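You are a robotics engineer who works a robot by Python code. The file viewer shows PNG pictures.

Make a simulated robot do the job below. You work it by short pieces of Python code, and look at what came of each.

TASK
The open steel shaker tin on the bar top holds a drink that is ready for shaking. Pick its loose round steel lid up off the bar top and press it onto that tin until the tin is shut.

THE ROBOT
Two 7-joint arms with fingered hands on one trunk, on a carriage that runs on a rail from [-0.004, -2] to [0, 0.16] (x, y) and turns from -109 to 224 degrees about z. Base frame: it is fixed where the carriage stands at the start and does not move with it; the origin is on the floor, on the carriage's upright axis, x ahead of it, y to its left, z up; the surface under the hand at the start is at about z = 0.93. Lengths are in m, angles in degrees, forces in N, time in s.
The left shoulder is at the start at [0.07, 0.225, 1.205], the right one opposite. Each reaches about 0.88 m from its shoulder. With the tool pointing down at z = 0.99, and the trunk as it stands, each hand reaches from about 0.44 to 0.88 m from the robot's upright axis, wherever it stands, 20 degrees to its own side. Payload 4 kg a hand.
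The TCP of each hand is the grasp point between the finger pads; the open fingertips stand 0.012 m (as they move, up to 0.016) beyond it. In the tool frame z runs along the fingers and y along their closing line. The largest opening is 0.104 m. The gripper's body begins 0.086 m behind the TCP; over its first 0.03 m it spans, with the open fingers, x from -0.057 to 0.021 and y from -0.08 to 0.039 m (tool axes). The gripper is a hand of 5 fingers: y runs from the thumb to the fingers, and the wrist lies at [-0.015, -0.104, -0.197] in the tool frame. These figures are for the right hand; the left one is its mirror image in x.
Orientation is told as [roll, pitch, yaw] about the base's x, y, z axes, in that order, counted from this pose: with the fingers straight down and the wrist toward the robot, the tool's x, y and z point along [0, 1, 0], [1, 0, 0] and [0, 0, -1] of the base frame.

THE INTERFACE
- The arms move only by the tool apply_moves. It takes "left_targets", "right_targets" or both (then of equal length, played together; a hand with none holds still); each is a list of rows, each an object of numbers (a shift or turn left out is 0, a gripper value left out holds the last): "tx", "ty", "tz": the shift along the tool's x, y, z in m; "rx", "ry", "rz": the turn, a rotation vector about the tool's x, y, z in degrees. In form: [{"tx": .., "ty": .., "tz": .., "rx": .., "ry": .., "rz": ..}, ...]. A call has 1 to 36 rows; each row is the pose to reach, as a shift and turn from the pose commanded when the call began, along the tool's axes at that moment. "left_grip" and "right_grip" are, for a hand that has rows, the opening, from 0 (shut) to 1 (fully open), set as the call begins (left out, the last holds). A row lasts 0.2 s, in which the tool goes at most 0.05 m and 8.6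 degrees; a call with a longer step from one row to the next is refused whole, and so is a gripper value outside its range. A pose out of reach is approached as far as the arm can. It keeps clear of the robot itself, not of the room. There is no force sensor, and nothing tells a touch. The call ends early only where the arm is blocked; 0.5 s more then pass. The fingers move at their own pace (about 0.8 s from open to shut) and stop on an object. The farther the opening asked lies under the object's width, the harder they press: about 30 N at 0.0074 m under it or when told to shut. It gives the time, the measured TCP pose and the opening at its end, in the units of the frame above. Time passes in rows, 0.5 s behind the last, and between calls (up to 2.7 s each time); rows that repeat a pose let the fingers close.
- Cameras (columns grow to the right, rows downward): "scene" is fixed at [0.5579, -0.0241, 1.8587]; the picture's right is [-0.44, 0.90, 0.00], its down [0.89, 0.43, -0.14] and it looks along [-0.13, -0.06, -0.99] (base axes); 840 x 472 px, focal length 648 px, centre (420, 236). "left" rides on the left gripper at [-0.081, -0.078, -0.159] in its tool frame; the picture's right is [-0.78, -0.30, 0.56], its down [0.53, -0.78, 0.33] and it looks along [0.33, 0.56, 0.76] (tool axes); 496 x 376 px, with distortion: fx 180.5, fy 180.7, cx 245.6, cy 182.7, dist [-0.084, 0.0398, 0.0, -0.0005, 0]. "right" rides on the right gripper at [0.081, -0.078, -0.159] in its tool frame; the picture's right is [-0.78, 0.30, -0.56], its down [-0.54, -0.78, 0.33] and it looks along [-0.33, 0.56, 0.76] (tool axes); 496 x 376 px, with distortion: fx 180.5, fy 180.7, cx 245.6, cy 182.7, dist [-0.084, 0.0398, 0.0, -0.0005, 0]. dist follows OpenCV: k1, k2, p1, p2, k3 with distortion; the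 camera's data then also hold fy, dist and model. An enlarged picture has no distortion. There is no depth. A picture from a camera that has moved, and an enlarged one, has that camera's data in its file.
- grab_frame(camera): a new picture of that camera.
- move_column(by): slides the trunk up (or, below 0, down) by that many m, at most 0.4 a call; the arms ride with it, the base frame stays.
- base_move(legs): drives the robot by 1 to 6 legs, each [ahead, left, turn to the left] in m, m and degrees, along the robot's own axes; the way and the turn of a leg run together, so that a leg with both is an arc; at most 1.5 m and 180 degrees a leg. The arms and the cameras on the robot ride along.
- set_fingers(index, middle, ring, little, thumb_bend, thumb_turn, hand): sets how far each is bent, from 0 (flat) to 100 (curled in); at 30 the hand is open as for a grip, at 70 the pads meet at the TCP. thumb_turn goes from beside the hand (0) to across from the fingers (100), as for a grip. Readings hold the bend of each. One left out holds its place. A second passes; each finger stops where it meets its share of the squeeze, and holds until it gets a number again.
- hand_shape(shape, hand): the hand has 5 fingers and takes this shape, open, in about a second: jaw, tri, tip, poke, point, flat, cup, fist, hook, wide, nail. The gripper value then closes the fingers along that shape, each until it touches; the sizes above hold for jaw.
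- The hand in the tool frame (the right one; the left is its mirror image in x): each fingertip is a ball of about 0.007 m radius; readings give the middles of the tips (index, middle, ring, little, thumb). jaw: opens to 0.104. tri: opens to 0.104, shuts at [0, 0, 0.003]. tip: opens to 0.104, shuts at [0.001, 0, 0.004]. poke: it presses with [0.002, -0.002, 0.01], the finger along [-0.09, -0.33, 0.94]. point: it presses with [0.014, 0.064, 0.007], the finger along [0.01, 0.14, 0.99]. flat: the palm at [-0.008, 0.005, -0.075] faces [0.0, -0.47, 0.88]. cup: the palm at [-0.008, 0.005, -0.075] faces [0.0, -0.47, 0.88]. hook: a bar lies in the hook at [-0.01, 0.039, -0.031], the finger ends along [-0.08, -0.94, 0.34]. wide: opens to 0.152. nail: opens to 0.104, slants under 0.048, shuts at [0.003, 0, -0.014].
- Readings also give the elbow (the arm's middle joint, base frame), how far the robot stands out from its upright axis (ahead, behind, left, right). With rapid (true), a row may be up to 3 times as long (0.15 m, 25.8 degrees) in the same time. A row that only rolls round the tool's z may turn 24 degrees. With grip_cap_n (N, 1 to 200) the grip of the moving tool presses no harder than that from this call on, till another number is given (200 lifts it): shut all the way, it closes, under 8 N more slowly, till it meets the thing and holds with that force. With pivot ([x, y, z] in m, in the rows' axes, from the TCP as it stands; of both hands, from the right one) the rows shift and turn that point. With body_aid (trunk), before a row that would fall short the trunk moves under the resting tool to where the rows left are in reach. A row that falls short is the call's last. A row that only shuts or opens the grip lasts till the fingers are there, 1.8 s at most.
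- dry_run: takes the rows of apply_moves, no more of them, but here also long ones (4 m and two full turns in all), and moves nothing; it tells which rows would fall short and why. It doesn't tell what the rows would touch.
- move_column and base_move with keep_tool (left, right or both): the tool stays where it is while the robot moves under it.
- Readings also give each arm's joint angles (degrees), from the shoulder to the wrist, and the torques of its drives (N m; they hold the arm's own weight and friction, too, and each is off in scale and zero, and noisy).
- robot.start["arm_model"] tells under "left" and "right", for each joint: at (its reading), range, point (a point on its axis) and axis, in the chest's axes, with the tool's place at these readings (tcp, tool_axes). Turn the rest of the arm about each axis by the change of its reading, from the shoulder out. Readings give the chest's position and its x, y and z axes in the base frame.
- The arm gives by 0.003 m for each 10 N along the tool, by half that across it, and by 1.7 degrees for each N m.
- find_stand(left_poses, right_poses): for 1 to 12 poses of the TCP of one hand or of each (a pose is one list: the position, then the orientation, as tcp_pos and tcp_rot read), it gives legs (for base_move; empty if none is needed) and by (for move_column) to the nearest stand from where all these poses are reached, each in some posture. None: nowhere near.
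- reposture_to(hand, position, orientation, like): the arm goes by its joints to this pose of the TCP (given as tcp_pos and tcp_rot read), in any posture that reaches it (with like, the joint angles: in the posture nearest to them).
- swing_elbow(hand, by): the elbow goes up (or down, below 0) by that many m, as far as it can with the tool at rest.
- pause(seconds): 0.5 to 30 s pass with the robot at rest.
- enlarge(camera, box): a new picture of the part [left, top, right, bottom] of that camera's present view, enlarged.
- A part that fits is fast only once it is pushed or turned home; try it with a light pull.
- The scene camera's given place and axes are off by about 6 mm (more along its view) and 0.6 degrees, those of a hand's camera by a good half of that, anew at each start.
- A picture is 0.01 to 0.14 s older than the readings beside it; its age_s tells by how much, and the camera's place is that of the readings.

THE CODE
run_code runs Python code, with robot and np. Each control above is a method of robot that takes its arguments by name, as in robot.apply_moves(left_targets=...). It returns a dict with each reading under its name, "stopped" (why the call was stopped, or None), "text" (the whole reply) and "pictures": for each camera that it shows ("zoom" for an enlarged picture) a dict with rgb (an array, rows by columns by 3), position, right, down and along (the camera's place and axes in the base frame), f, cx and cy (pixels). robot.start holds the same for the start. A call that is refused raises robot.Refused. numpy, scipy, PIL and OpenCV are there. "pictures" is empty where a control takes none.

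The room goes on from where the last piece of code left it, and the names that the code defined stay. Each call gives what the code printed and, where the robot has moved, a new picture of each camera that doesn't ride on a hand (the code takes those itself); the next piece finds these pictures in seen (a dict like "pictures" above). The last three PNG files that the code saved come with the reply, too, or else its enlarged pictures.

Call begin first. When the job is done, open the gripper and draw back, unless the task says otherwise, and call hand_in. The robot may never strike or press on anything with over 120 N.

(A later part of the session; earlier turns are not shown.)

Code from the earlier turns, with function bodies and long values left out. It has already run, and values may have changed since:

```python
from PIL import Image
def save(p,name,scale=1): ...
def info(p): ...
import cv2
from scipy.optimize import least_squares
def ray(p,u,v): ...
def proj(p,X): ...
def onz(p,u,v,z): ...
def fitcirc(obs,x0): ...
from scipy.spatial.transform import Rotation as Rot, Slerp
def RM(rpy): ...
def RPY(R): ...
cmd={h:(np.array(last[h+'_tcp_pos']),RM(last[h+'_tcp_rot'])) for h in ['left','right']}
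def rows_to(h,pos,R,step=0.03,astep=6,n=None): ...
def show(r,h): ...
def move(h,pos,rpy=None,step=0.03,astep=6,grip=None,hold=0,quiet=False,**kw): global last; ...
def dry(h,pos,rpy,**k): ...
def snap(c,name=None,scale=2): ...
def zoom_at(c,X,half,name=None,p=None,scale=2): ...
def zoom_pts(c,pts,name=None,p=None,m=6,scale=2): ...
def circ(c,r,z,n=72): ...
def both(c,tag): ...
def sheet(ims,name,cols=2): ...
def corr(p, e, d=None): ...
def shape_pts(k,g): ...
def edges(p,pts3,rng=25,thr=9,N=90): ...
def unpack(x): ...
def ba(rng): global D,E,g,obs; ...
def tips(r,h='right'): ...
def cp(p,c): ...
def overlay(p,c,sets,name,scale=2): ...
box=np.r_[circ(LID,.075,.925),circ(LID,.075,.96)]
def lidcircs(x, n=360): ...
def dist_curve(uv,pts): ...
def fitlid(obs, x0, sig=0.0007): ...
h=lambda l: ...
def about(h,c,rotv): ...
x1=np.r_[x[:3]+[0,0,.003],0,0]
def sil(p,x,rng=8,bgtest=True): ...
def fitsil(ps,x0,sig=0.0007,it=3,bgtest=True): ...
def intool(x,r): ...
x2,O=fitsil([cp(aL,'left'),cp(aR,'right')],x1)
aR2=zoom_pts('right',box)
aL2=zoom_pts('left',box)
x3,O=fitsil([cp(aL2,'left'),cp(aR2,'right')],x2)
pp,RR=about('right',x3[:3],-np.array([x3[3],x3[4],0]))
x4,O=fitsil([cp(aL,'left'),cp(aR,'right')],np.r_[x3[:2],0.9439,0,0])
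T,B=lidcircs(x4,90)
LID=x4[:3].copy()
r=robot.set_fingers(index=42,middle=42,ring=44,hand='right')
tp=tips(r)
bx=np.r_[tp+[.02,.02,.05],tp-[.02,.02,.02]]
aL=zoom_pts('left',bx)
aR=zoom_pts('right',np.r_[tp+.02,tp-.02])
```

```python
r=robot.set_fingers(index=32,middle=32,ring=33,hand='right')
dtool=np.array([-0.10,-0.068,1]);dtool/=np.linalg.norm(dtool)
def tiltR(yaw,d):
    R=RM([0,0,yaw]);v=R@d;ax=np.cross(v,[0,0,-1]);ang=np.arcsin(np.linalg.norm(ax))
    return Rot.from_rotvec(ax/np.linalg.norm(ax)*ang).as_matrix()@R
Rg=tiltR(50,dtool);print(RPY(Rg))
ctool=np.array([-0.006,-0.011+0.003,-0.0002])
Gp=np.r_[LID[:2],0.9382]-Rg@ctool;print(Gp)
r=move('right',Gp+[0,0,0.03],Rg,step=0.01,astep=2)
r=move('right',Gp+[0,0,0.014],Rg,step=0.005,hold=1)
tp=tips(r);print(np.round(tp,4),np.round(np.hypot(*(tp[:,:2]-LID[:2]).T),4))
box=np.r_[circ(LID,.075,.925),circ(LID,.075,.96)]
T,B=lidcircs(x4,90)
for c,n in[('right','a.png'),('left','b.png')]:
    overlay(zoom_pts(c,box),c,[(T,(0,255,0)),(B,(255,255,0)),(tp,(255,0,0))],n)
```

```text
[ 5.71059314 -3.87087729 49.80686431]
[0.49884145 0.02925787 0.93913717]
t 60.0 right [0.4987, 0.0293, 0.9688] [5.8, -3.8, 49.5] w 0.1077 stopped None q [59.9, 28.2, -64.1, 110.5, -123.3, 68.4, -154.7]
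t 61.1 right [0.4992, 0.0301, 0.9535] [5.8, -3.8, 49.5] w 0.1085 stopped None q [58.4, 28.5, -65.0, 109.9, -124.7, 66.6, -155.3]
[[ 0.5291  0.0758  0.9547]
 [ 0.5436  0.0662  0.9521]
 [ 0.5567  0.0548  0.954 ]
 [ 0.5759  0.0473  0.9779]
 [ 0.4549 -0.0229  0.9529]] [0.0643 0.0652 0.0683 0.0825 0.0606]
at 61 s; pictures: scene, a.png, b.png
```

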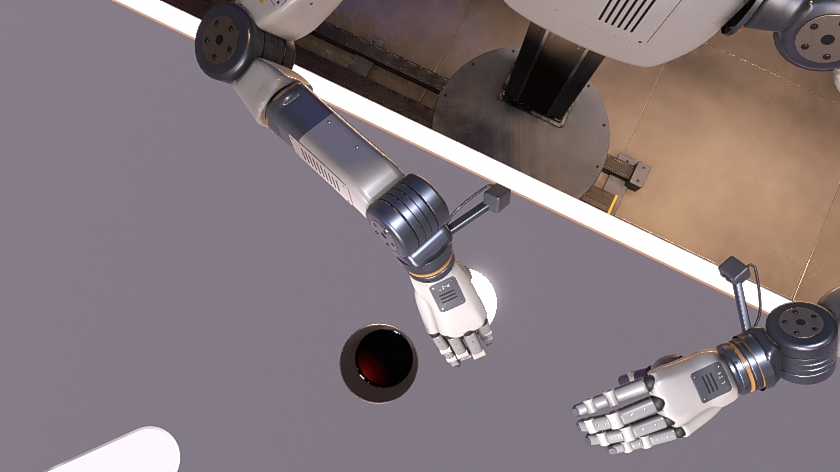

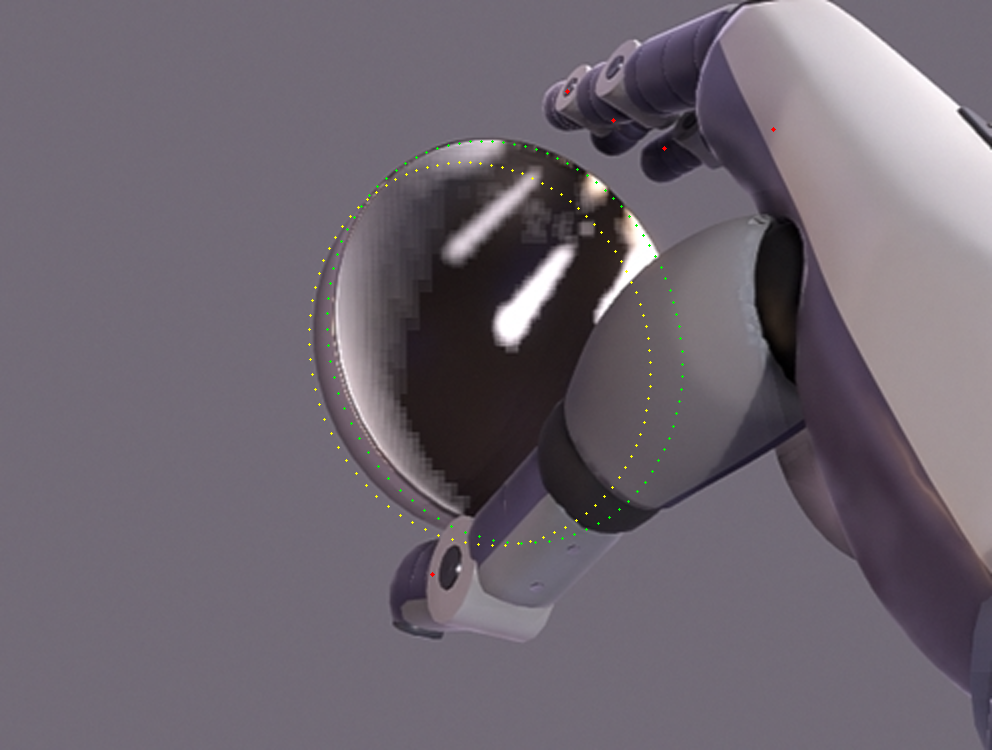

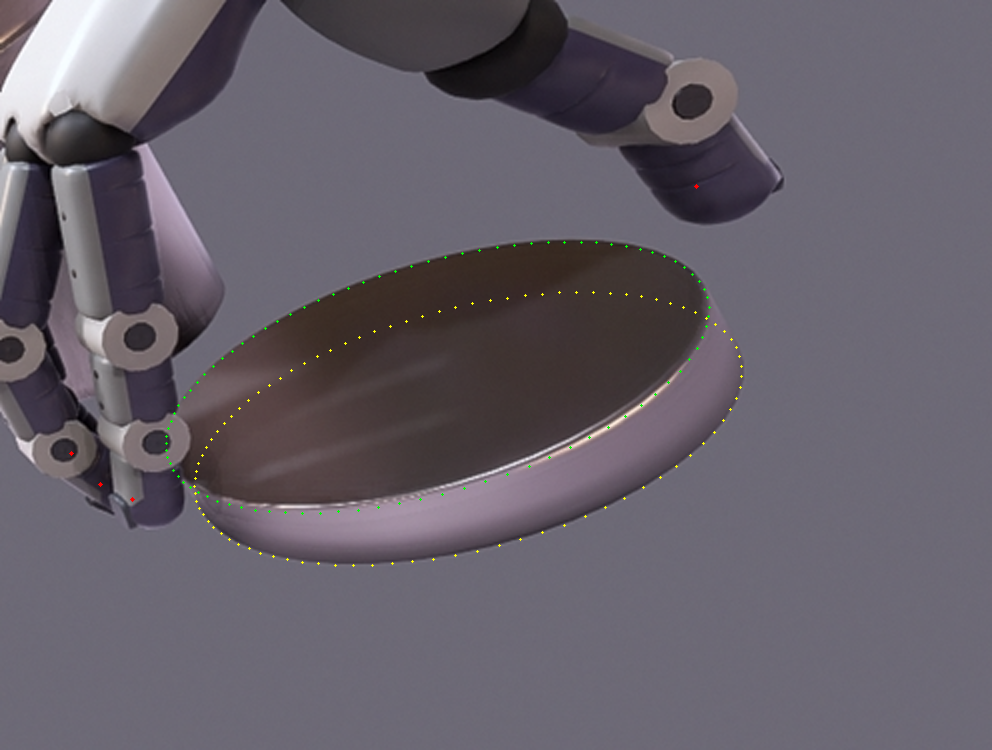

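```python
r=move('right',Gp,Rg,step=0.004,hold=1)
Gp2=Gp+0.0035*np.array([np.cos(np.radians(50)),np.sin(np.radians(50)),0])
r=move('right',Gp2,Rg,step=0.002,hold=1)
print(r['right_joint torques'])
r=robot.set_fingers(index=39,middle=39,ring=42,hand='right');print(r['right_fingertips'],r['right_bend'])
r=robot.set_fingers(index=50,middle=50,ring=53,hand='right');print(r['right_fingertips'],r['right_bend'],r['right_joint torques'])
tp=tips(r);print(np.round(tp,4))
aR=zoom_pts('right',box);aL=zoom_pts('left',box)
x5,O=fitsil([cp(aL,'left'),cp(aR,'right')],x4);intool(x5,r)
T,B=lidcircs(x5,90)
overlay(aR,'right',[(T,(0,255,0)),(B,(255,255,0)),(tp,(255,0,0))],'a.png');overlay(aL,'left',[(T,(0,255,0)),(B,(255,255,0)),(tp,(255,0,0))],'b.png')
```

```text
t 62.3 right [0.5003, 0.0311, 0.9386] [5.8, -3.9, 49.6] w 0.1086 stopped None q [57.2, 28.5, -65.8, 109.2, -125.9, 65.0, -155.7]
t 63.3 right [0.5007, 0.0324, 0.9393] [5.8, -3.9, 49.6] w 0.1084 stopped None q [57.4, 28.1, -65.9, 108.8, -125.9, 65.1, -155.7]
[15.27, 0.02, 6.87, 3.34, -0.26, -0.72, 0.05]
[[0.006, 0.0575, 0.0029], [-0.0123, 0.0484, 0.0056], [-0.028, 0.0444, 0.0001], [-0.0449, 0.0644, -0.0248], [-0.0003, -0.069, -0.004]] [30.0, 38.0, 42.0, 19.0, 0.0, 97.0]
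[[0.0051, 0.0499, 0.0053], [-0.0114, 0.0403, 0.0044], [-0.0277, 0.0308, -0.0007], [-0.0449, 0.0644, -0.0248], [0.0019, -0.0723, -0.0042]] [34.0, 45.0, 52.0, 19.0, 0.0, 97.0] [14.04, 0.01, 5.12, 2.61, -0.01, -0.02, 0.05]
[[ 0.5299  0.0747  0.9402]
 [ 0.5364  0.0568  0.9388]
 [ 0.5428  0.0386  0.9415]
 [ 0.5783  0.0503  0.9662]
 [ 0.4538 -0.0214  0.9404]]
lid top [0.4938 0.0157 0.9443] tilt [ 0.19 -0.17] n [110, 83] rms 0.27 shift [ 1.   0.3  0.1 -1.  -0.3 -0.1]
in tool [-0.0046 -0.018  -0.0048] normal [5.69 3.94]
at 66 s; pictures: scene, a.png, b.png
```

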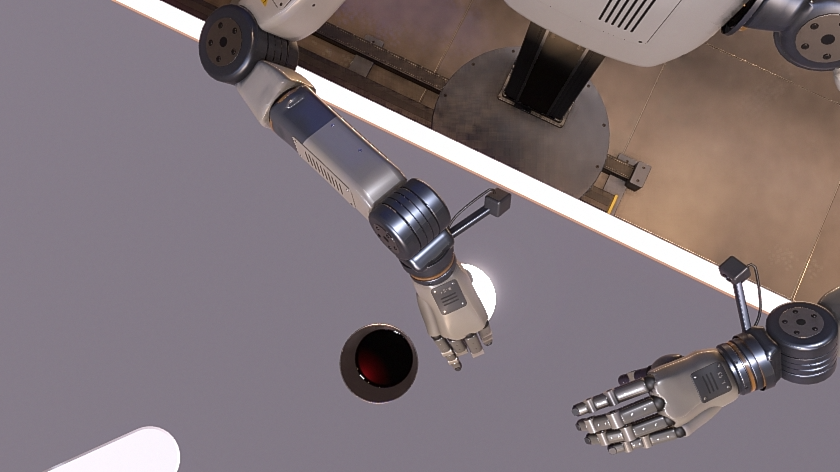

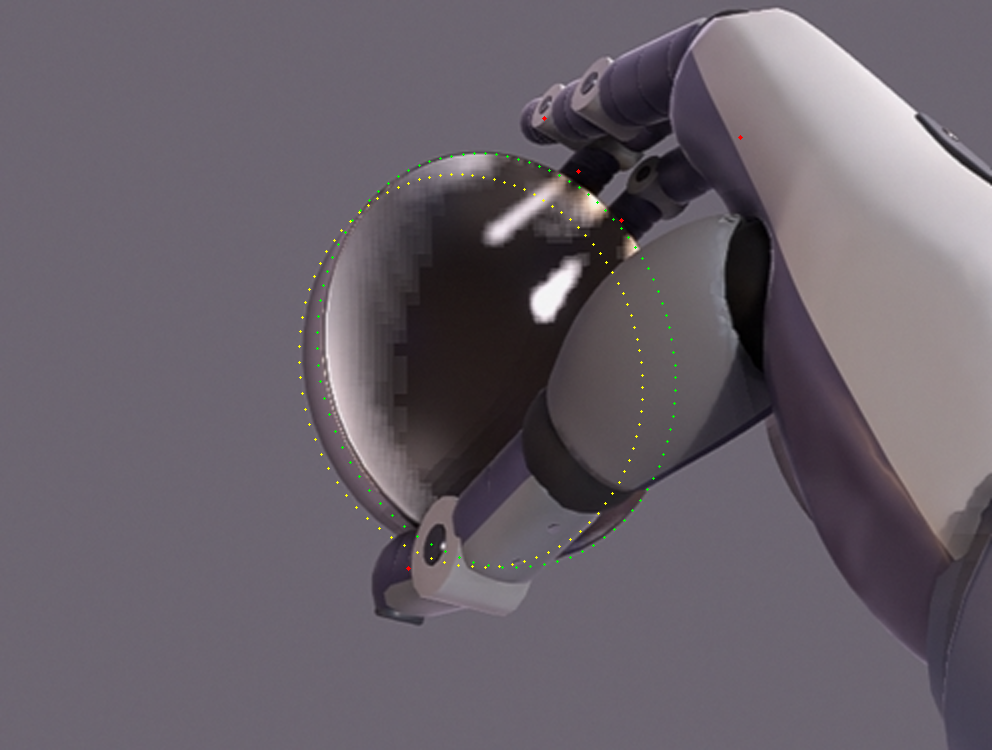

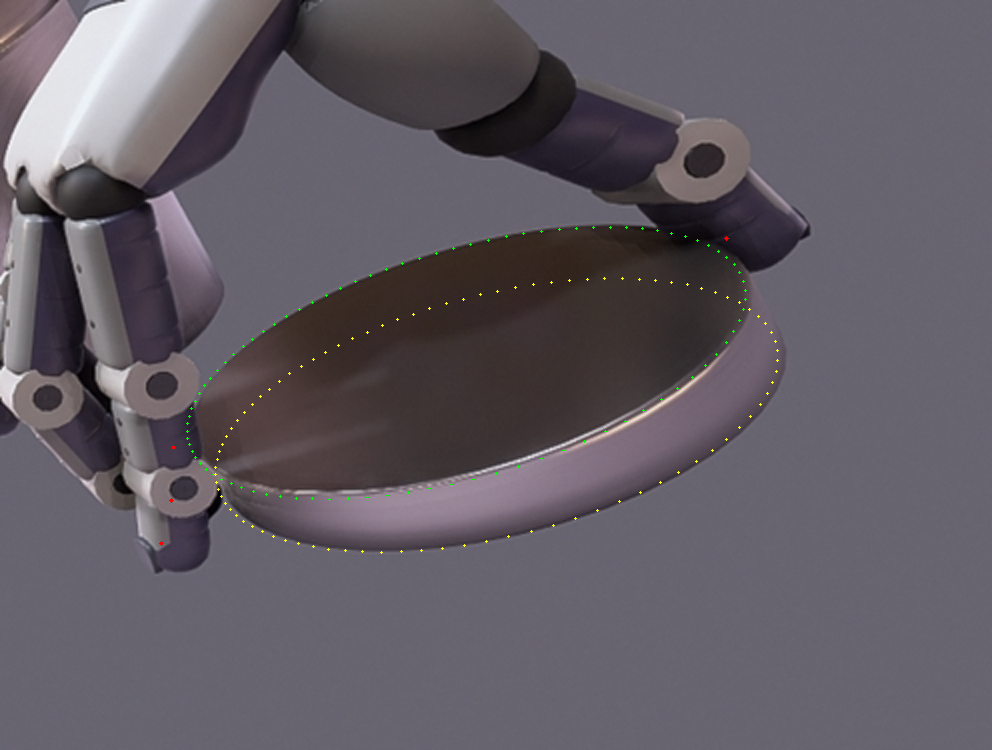

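```python
r=robot.set_fingers(index=34,middle=37,ring=41,hand='right');print(r['right_fingertips'],r['right_bend'],r['right_joint torques'])
r=move('right',cmd['right'][0]+[0,0,0.0015],hold=1,grip_cap_n=9);print(r['right_shape'],r['right_fingertips'],r['right_bend'],r['right_joint torques'])
r=robot.set_fingers(index=39,middle=39,ring=43,hand='right');print(r['right_fingertips'],r['right_bend'],r['right_joint torques'])
def look(x0,r,bg=True,bx=None):
    global aR,aL
    T,B=lidcircs(x0,36)
    if bx is None: bx=np.r_[circ(x0,.075,x0[2]-.02),circ(x0,.075,x0[2]+.016)]
    aR=zoom_pts('right',bx);aL=zoom_pts('left',bx)
    x,O=fitsil([cp(aL,'left'),cp(aR,'right')],x0,bgtest=bg);intool(x,r)
    T,B=lidcircs(x,90);tp=tips(r)
    overlay(aR,'right',[(T,(0,255,0)),(B,(255,255,0)),(tp,(255,0,0))],'a.png');overlay(aL,'left',[(T,(0,255,0)),(B,(255,255,0)),(tp,(255,0,0))],'b.png')
    return x
x5=look(x5,r)
```

```text
[[0.0058, 0.0524, 0.0051], [-0.0124, 0.0489, 0.0039], [-0.0268, 0.0439, 0.0003], [-0.0449, 0.0644, -0.0248], [0.0019, -0.0723, -0.0042]] [34.0, 38.0, 42.0, 19.0, 0.0, 99.0] [14.48, 1.07, 5.92, 3.62, -0.23, -0.32, 0.1]
t 67.5 right [0.5017, 0.033, 0.9412] [5.6, -3.9, 49.6] w 0.1089 stopped None q [57.5, 28.0, -65.9, 108.8, -125.9, 65.2, -155.6]
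fingers [[0.0058, 0.0524, 0.0051], [-0.0124, 0.0467, 0.0056], [-0.0268, 0.0439, 0.0003], [-0.0449, 0.0644, -0.0248], [0.0019, -0.0723, -0.0042]] [34.0, 39.0, 42.0, 19.0, 0.0, 99.0] [14.81, -0.3, 6.18, 2.92, -0.15, -0.38, 0.12]
[[0.0058, 0.0524, 0.0051], [-0.0107, 0.0477, 0.0036], [-0.0282, 0.0433, 0.0001], [-0.0449, 0.0644, -0.0248], [0.0019, -0.0722, -0.005]] [34.0, 39.0, 43.0, 19.0, 0.0, 100.0] [15.83, -0.78, 6.89, 3.32, -0.32, -0.77, 0.04]
lid top [0.4969 0.0189 0.9436] tilt [ 0.   -0.04] n [106, 81] rms 0.27 shift [ 0.8  0.1 -0.2 -0.8 -0.1  0.2]
in tool [-0.0053 -0.0135 -0.0042] normal [5.8  3.77]
at 68 s; pictures: scene, a.png, b.png
```

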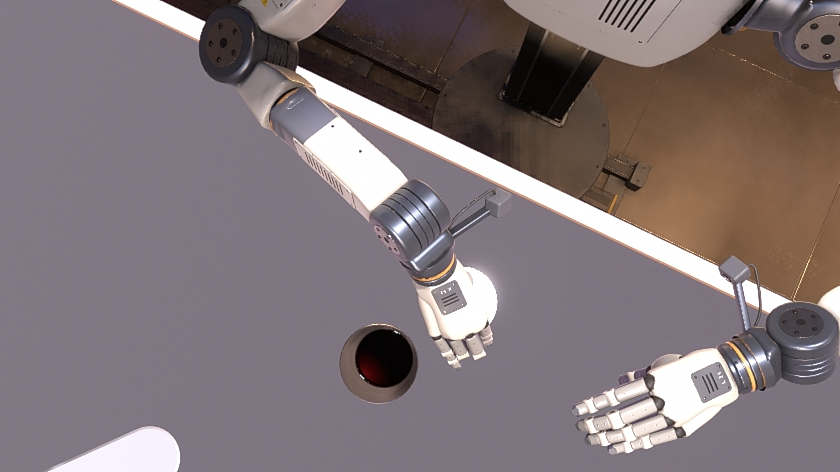

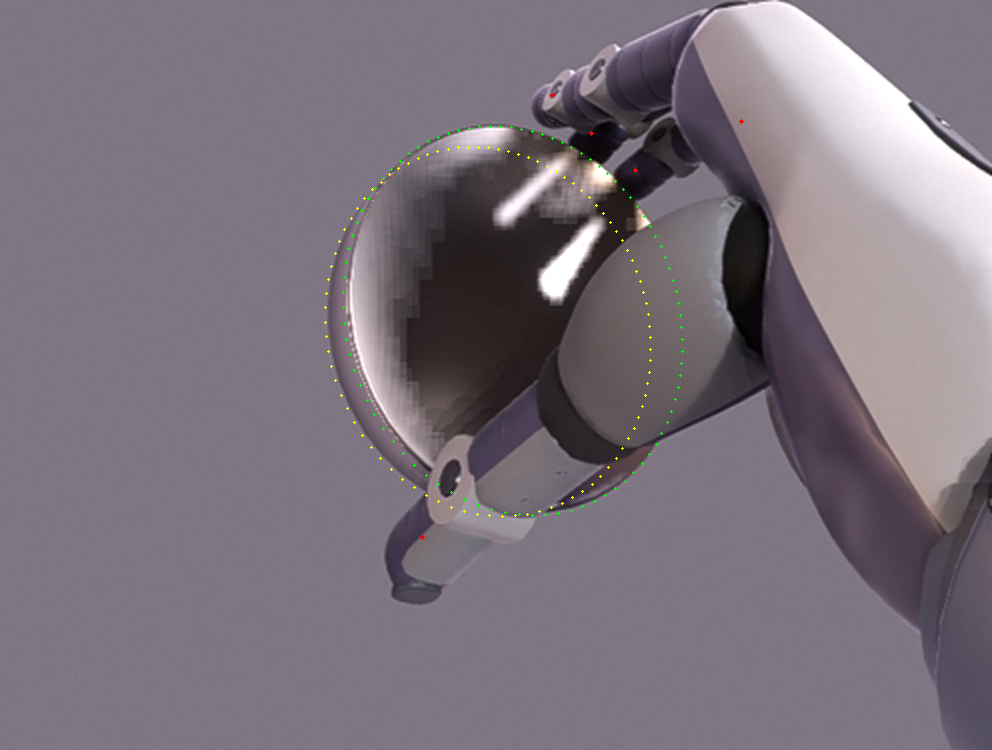

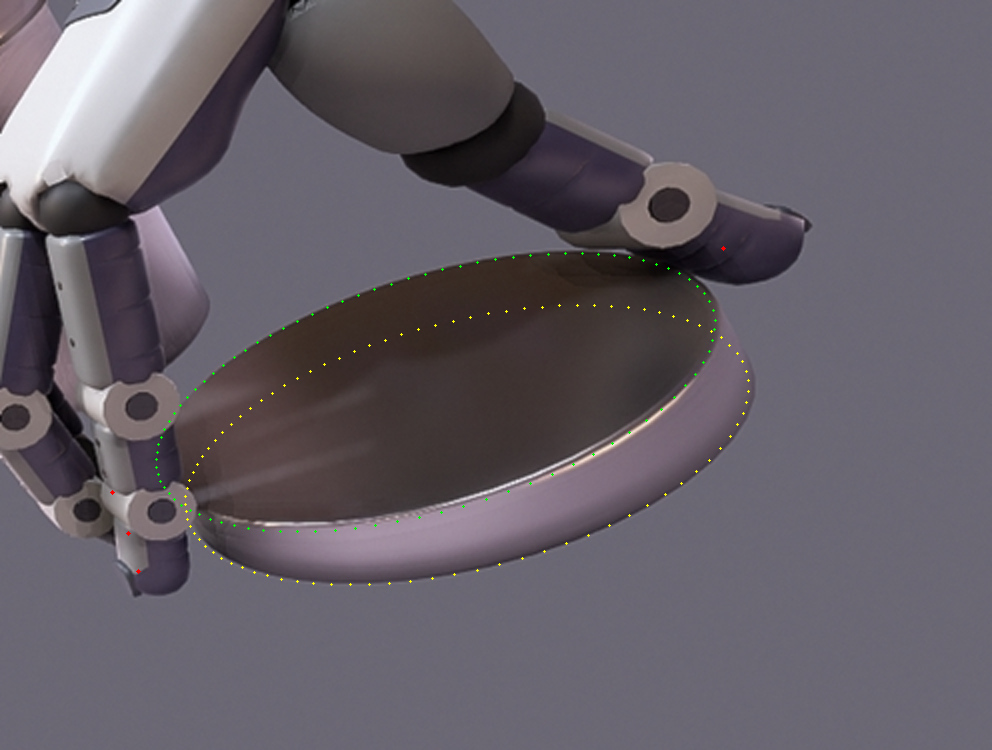

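```python
def tri(obs):
    A=np.zeros((3,3));b=np.zeros(3)
    for p,u,v in obs:
        d=ray(p,u,v);M=np.eye(3)-np.outer(d,d);A+=M;b+=M@p['position']
    X=np.linalg.solve(A,b);return X,[np.round(np.linalg.norm(np.cross(X-p['position'],ray(p,u,v))),4) for p,u,v in obs]
print(tri([(cp(aL,'left'),162/2,568/2),(cp(aR,'right'),551/2,106/2)]),tips(r)[0])
print('nail',tri([(cp(aL,'left'),795/2,218/2),(cp(aR,'right'),417/2,594/2)]),tips(r)[4])
tp=tips(r)
bx=np.r_[tp[:3]+.014,tp[:3]-.014]
save(zoom_pts('left',bx),'a.png',2);save(zoom_pts('right',bx),'b.png',2);save(zoom_pts('scene',np.r_[tp+.02,tp-.02]),'c.png')
```

```text
(array([0.52865713, 0.07366274, 0.93827629]), [np.float64(0.001), np.float64(0.001)]) [0.53079278 0.07711726 0.93979485]
nail (array([ 0.44774014, -0.03088956,  0.93993961]), [np.float64(0.002), np.float64(0.002)]) [ 0.45353198 -0.02122529  0.94117008]
at 68 s; pictures: a.png, b.png, c.png
```

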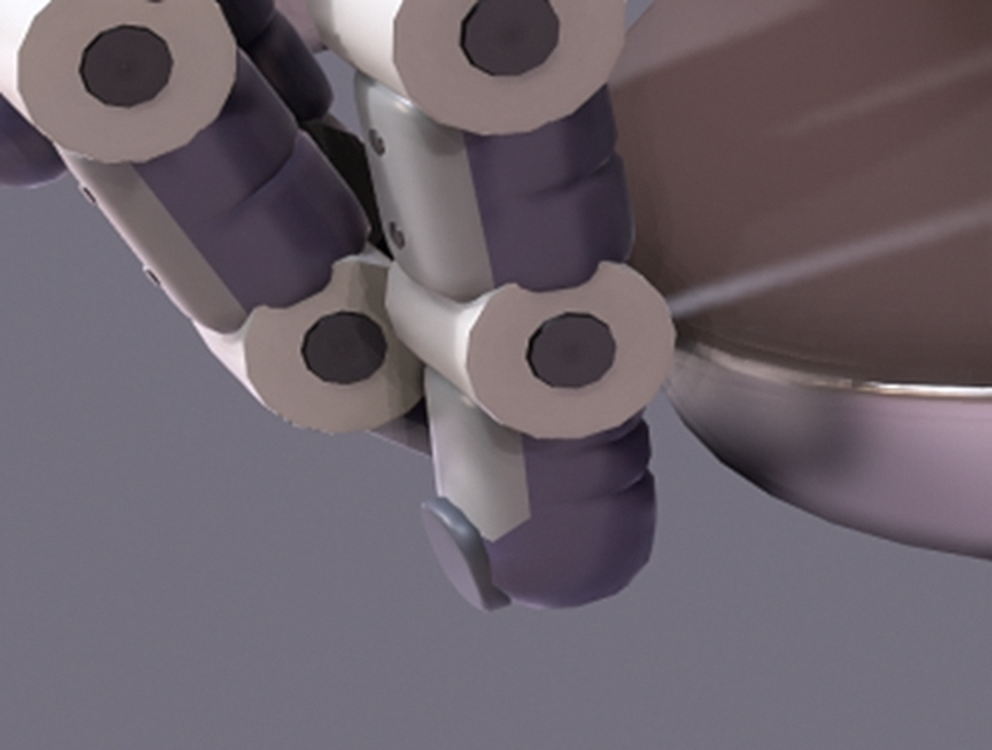

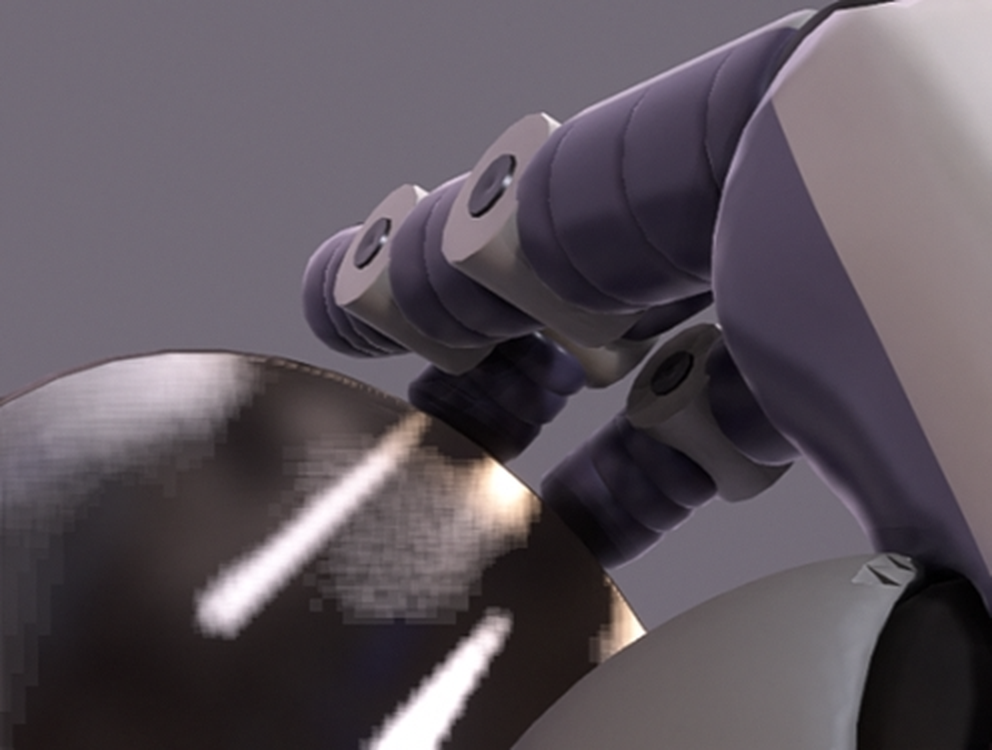

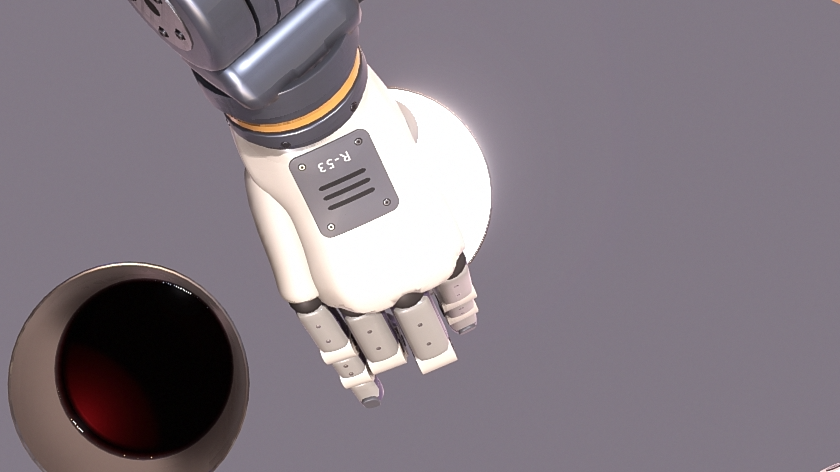

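```python
r=robot.hand_shape(shape='wide',hand='right')
r=move('right',cmd['right'][0]+[0,0,0.045],step=0.01,hold=1)
r=move('right',cmd['right'][0],grip=0.9,hold=2);print(r['right_fingertips'],r['right_bend'])
r=robot.set_fingers(index=47,middle=47,ring=50,hand='right');print(r['right_fingertips'],r['right_bend'])
tp=tips(r)
bx=np.r_[tp+[.02,.02,.04],tp-[.02,.02,.02]]
a=zoom_pts('left',bx);overlay(a,'left',[(tp,(255,0,0)),(tp-[0,0,0.02],(0,255,0))],'c.png')
r=robot.set_fingers(index=39,middle=39,ring=42,hand='right');print(r['right_fingertips'],r['right_bend'])
x6=look(x5,r)
```

```text
t 70.9 right [0.5029, 0.0337, 0.9867] [5.8, -3.8, 49.5] w 0.1519 stopped None q [61.6, 27.1, -63.0, 110.1, -122.0, 70.2, -154.5]
t 72.3 right [0.5028, 0.0339, 0.9862] [5.8, -3.8, 49.6] w 0.1369 stopped None q [61.5, 27.1, -63.0, 110.0, -122.0, 70.2, -154.5]
[[0.0063, 0.0751, -0.0069], [-0.0106, 0.0754, -0.0071], [-0.0268, 0.0762, -0.0099], [-0.0443, 0.0723, -0.0307], [-0.0003, -0.0762, -0.008]] [20.0, 21.0, 19.0, 8.0, 0.0, 100.0]
[[0.0066, 0.0566, -0.0002], [-0.012, 0.0589, -0.0009], [-0.0284, 0.0562, -0.0025], [-0.0443, 0.0723, -0.0307], [-0.0003, -0.0762, -0.008]] [35.0, 31.0, 33.0, 8.0, 0.0, 100.0]
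[[0.0054, 0.0477, 0.0034], [-0.0108, 0.0492, 0.0045], [-0.0284, 0.0443, -0.0004], [-0.0443, 0.0723, -0.0307], [0.0007, -0.0771, -0.0098]] [39.0, 39.0, 42.0, 8.0, 0.0, 100.0]
lid top [0.5006 0.0233 0.9435] tilt [ 0.01 -0.03] n [137, 84] rms 0.31 shift [ 0.8  0.2 -0.4 -0.8 -0.2  0.4]
in tool [-0.0093 -0.0122  0.0413] normal [5.79 3.78]
at 75 s; pictures: scene, c.png, a.png, b.png
```

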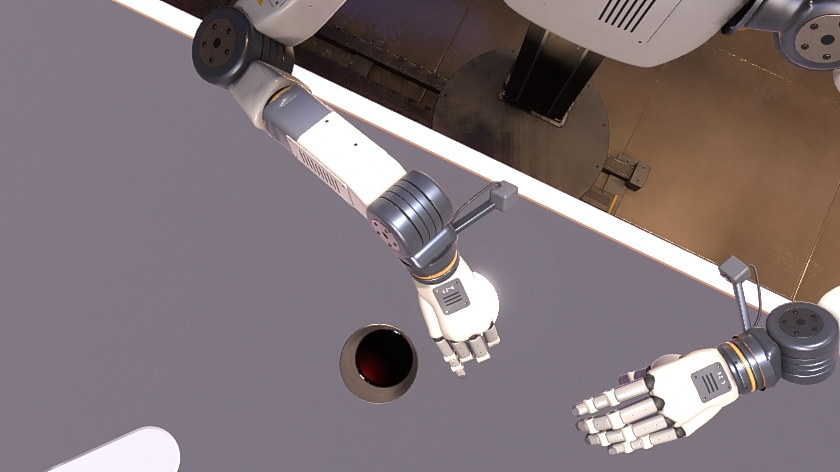

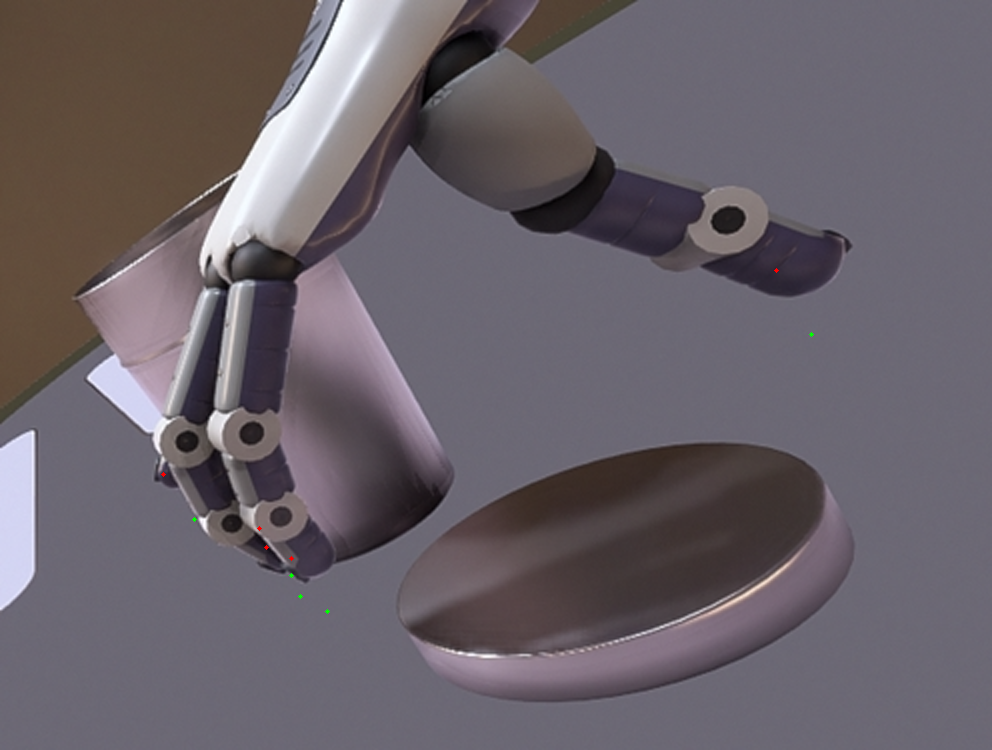

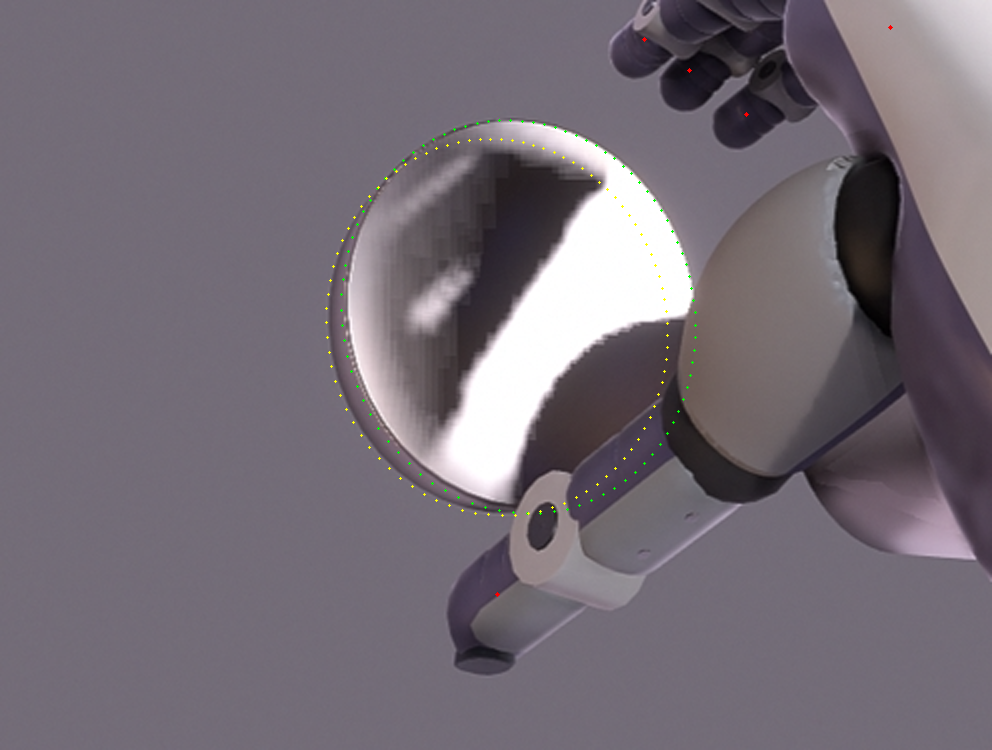

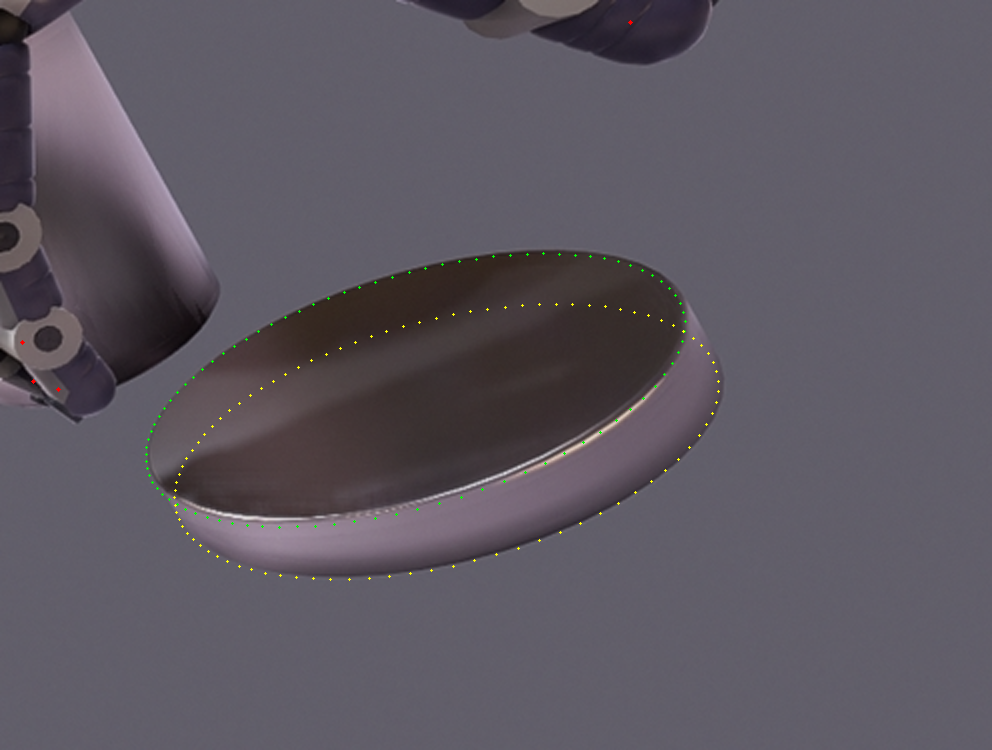

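```python
r=move('right',cmd['right'][0]+[0,0,0.02],step=0.01,grip_cap_n=200)
r=robot.hand_shape(shape='wide',hand='right')
ims=[]
def shot(lbl,r):
    tp=tips(r);c=np.array(r['right_tcp_pos']);R=RM(r['right_tcp_rot'])
    bx=c+np.array([[0,-.09,.015],[0,.085,.015],[0,-.07,-.05],[0,.07,-.05]])@R.T
    im=zoom_pts('left',bx)['rgb'].copy();cv2.putText(im,lbl,(5,365),0,0.7,(255,255,0),2);ims.append(im)
    print(lbl,r['right_fingertips'][0],r['right_fingertips'][4],r['right_bend'])
shot('1.0',r)
for gq in [0.9,0.8,0.62,0.5,0.62,0.75,0.8,0.9]:
    r=move('right',cmd['right'][0],grip=gq,hold=2,quiet=True);shot(str(gq),r)
sheet(ims[:4],'a.png');sheet(ims[4:8],'b.png');sheet(ims[8:],'c.png')
```

```text
t 75.9 right [0.5023, 0.0319, 1.0039] [5.8, -3.8, 49.6] w 0.1095 stopped None q [63.6, 27.0, -62.0, 110.4, -120.1, 71.9, -154.0]
1.0 [0.0066, 0.0822, -0.0133] [-0.0001, -0.0832, -0.0149] [14.0, 16.0, 13.0, 5.0, 0.0, 100.0]
0.9 [0.0065, 0.0748, -0.0083] [-0.0012, -0.0755, -0.0077] [21.0, 21.0, 19.0, 10.0, 0.0, 100.0]
0.8 [0.006, 0.0667, -0.0029] [-0.0007, -0.0683, -0.005] [26.0, 25.0, 24.0, 18.0, 0.0, 100.0]
0.62 [0.0051, 0.0489, 0.0061] [-0.0005, -0.0536, 0.003] [35.0, 34.0, 33.0, 34.0, 33.0, 100.0]
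0.5 [0.0062, 0.0447, 0.0033] [0.0005, -0.0447, 0.0029] [41.0, 41.0, 40.0, 41.0, 41.0, 99.0]
0.62 [0.0058, 0.0543, 0.0033] [0.0, -0.0545, 0.003] [33.0, 34.0, 34.0, 36.0, 33.0, 98.0]
0.75 [0.0052, 0.063, -0.0003] [-0.0006, -0.0653, -0.001] [28.0, 27.0, 27.0, 30.0, 18.0, 97.0]
0.8 [0.0062, 0.0665, -0.0017] [0.0008, -0.0683, -0.0028] [26.0, 25.0, 24.0, 21.0, 3.0, 98.0]
0.9 [0.0063, 0.0744, -0.0081] [0.0004, -0.0755, -0.0082] [20.0, 21.0, 19.0, 10.0, 0.0, 100.0]
at 87 s; pictures: scene, a.png, b.png, c.png
```

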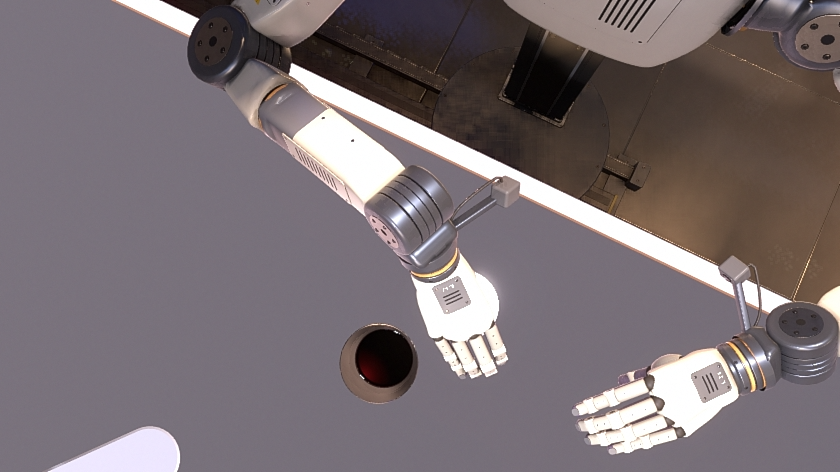

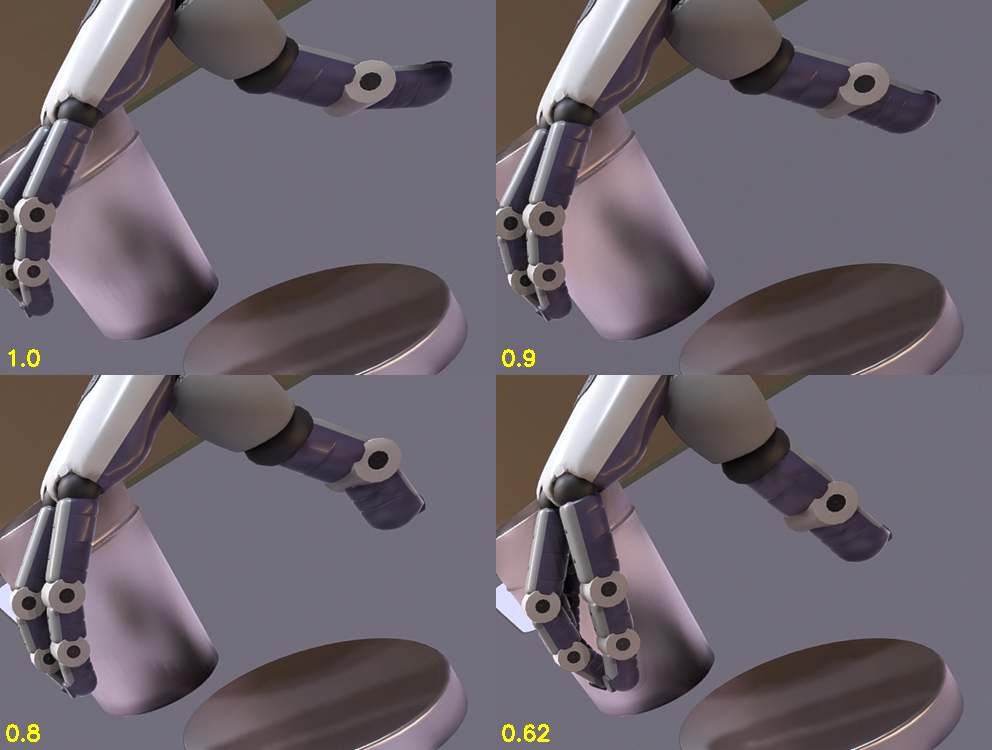

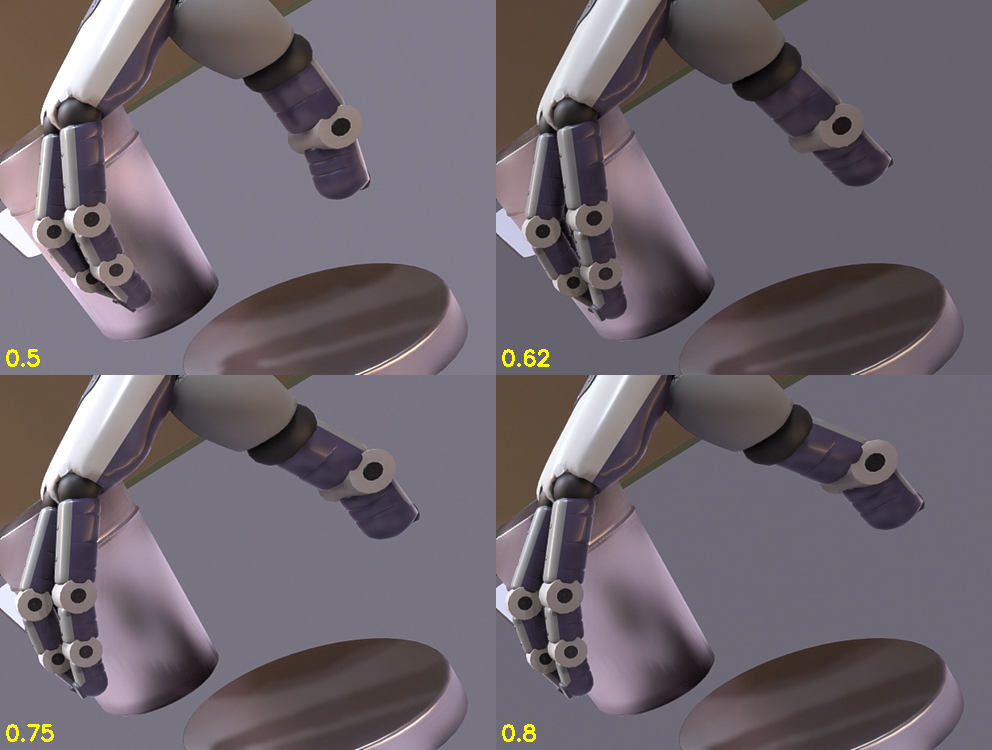

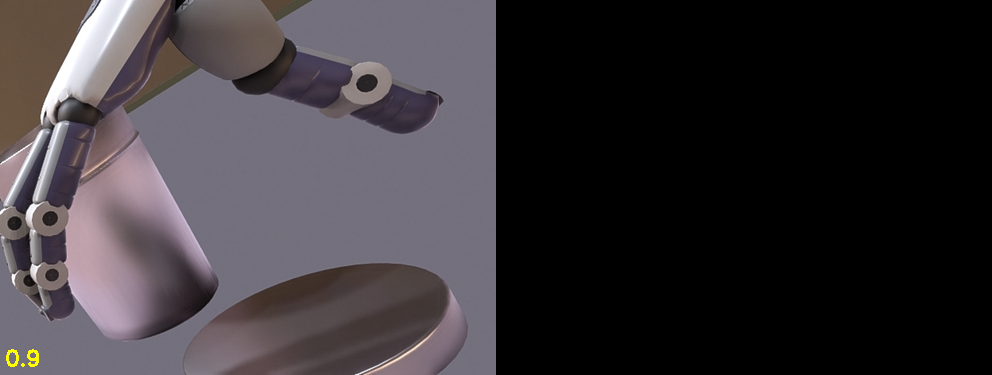

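```python
r=move('right',cmd['right'][0],grip=0.5,hold=2,quiet=True)
r=move('right',cmd['right'][0],grip=0.8,hold=2,quiet=True)
r=robot.set_fingers(index=46,middle=46,ring=48,hand='right')
r=robot.set_fingers(index=37,middle=36,ring=40,hand='right');print(r['right_fingertips'],r['right_bend'])
LID=x6[:3].copy()
ctool=np.array([-0.006,-0.0115,-0.0002])
Gp=np.r_[LID[:2],0.9390]-Rg@ctool;print(Gp)
r=move('right',Gp+[0,0,0.025],Rg,step=0.01)
r=move('right',Gp+[0,0,0.012],Rg,step=0.005,hold=1,grip_cap_n=8)
x6=look(x6,r)
```

```text
[[0.0062, 0.05, 0.0042], [-0.0109, 0.051, 0.0041], [-0.0259, 0.0458, 0.0007], [-0.0433, 0.0653, -0.026], [0.0003, -0.0685, -0.0045]] [36.0, 36.0, 40.0, 19.0, 0.0, 97.0]
[0.50342289 0.035923   0.94017345]
t 93.3 right [0.5053, 0.0353, 0.9652] [5.8, -3.8, 49.6] w 0.1038 stopped None q [60.1, 27.0, -64.6, 108.8, -123.7, 67.9, -155.0]
t 94.3 right [0.5061, 0.0366, 0.9529] [5.8, -3.8, 49.6] w 0.1038 stopped None q [58.9, 27.1, -65.3, 108.3, -124.8, 66.5, -155.4]
lid top [0.5008 0.0234 0.9443] tilt [ 0.06 -0.03] n [131, 83] rms 0.27 shift [ 1.1  0.2  0.2 -1.1 -0.2 -0.2]
in tool [-0.0053 -0.014   0.0072] normal [5.76 3.73]
at 94 s; pictures: scene, a.png, b.png
```

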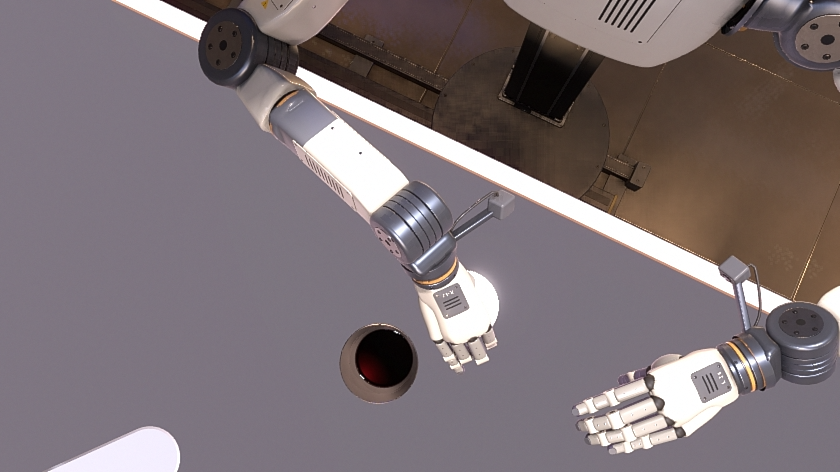

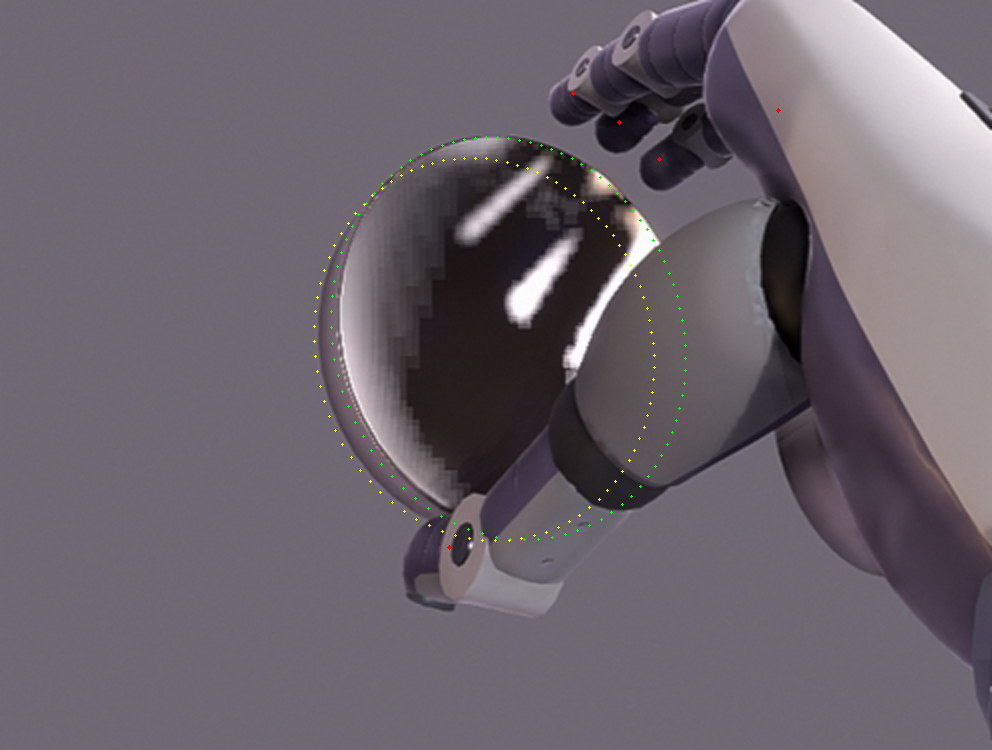

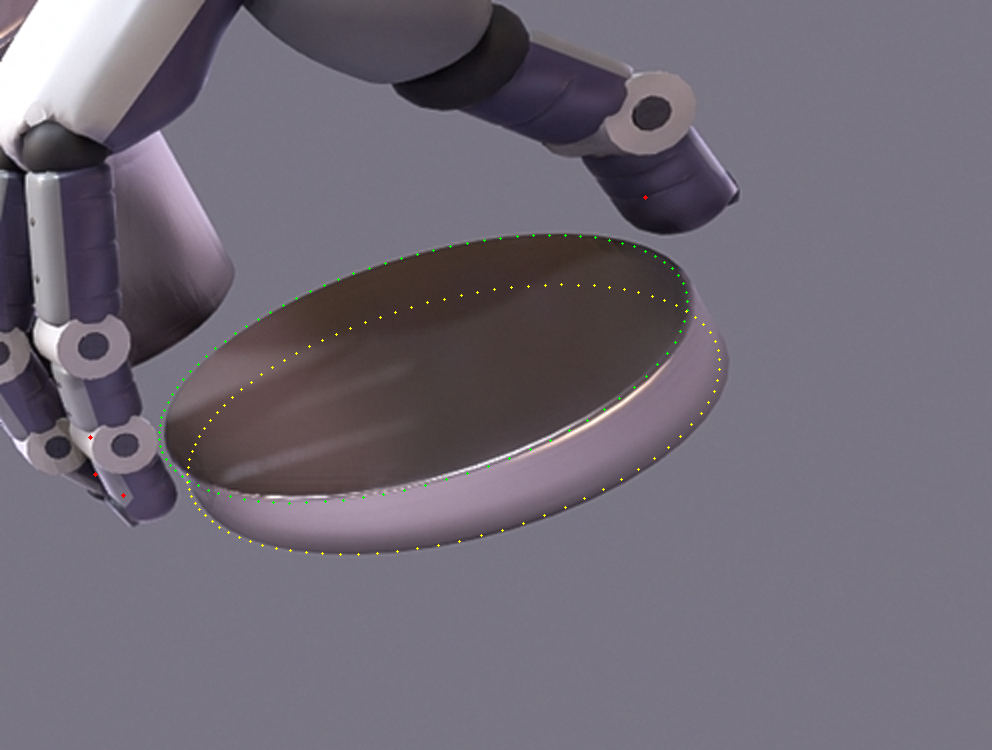

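```python
u50=np.array([np.cos(np.radians(50)),np.sin(np.radians(50)),0])
Gp=Gp-0.001*u50
r=move('right',Gp,Rg,step=0.003,hold=1);print(r['right_joint torques'])
r=robot.set_fingers(index=44,middle=44,ring=48,hand='right');print(r['right_fingertips'],r['right_bend'],r['right_joint torques'])
r=robot.pause(seconds=1);print(r['right_fingertips'],r['right_bend'],r['right_joint torques'])
x7=look(x6,r)
```

```text
t 95.6 right [0.503, 0.0347, 0.9401] [5.8, -3.9, 49.7] w 0.1038 stopped None q [57.7, 27.6, -66.1, 108.2, -125.9, 65.1, -155.7]
[15.12, 0.55, 6.75, 3.67, -0.4, -0.75, 0.06]
[[0.0063, 0.0465, 0.0045], [-0.0099, 0.0415, 0.0038], [-0.0263, 0.0365, 0.0011], [-0.0433, 0.0653, -0.026], [0.0011, -0.0693, -0.004]] [39.0, 44.0, 48.0, 19.0, 0.0, 98.0] [14.1, 0.1, 6.21, 3.76, -0.2, -0.47, 0.15]
[[0.0065, 0.0438, 0.0039], [-0.0113, 0.0414, 0.0025], [-0.0274, 0.0364, -0.0003], [-0.0433, 0.0653, -0.026], [0.0011, -0.0693, -0.004]] [41.0, 44.0, 48.0, 19.0, 0.0, 98.0] [15.5, -0.58, 6.42, 2.84, -0.23, -0.54, 0.1]
lid top [0.4975 0.0205 0.9442] tilt [0.11 0.01] n [112, 73] rms 0.26 shift [ 0.6  0.3  0.1 -0.6 -0.3 -0.1]
in tool [-0.0027 -0.0142 -0.006 ] normal [5.61 3.92]
at 98 s; pictures: scene, a.png, b.png
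```

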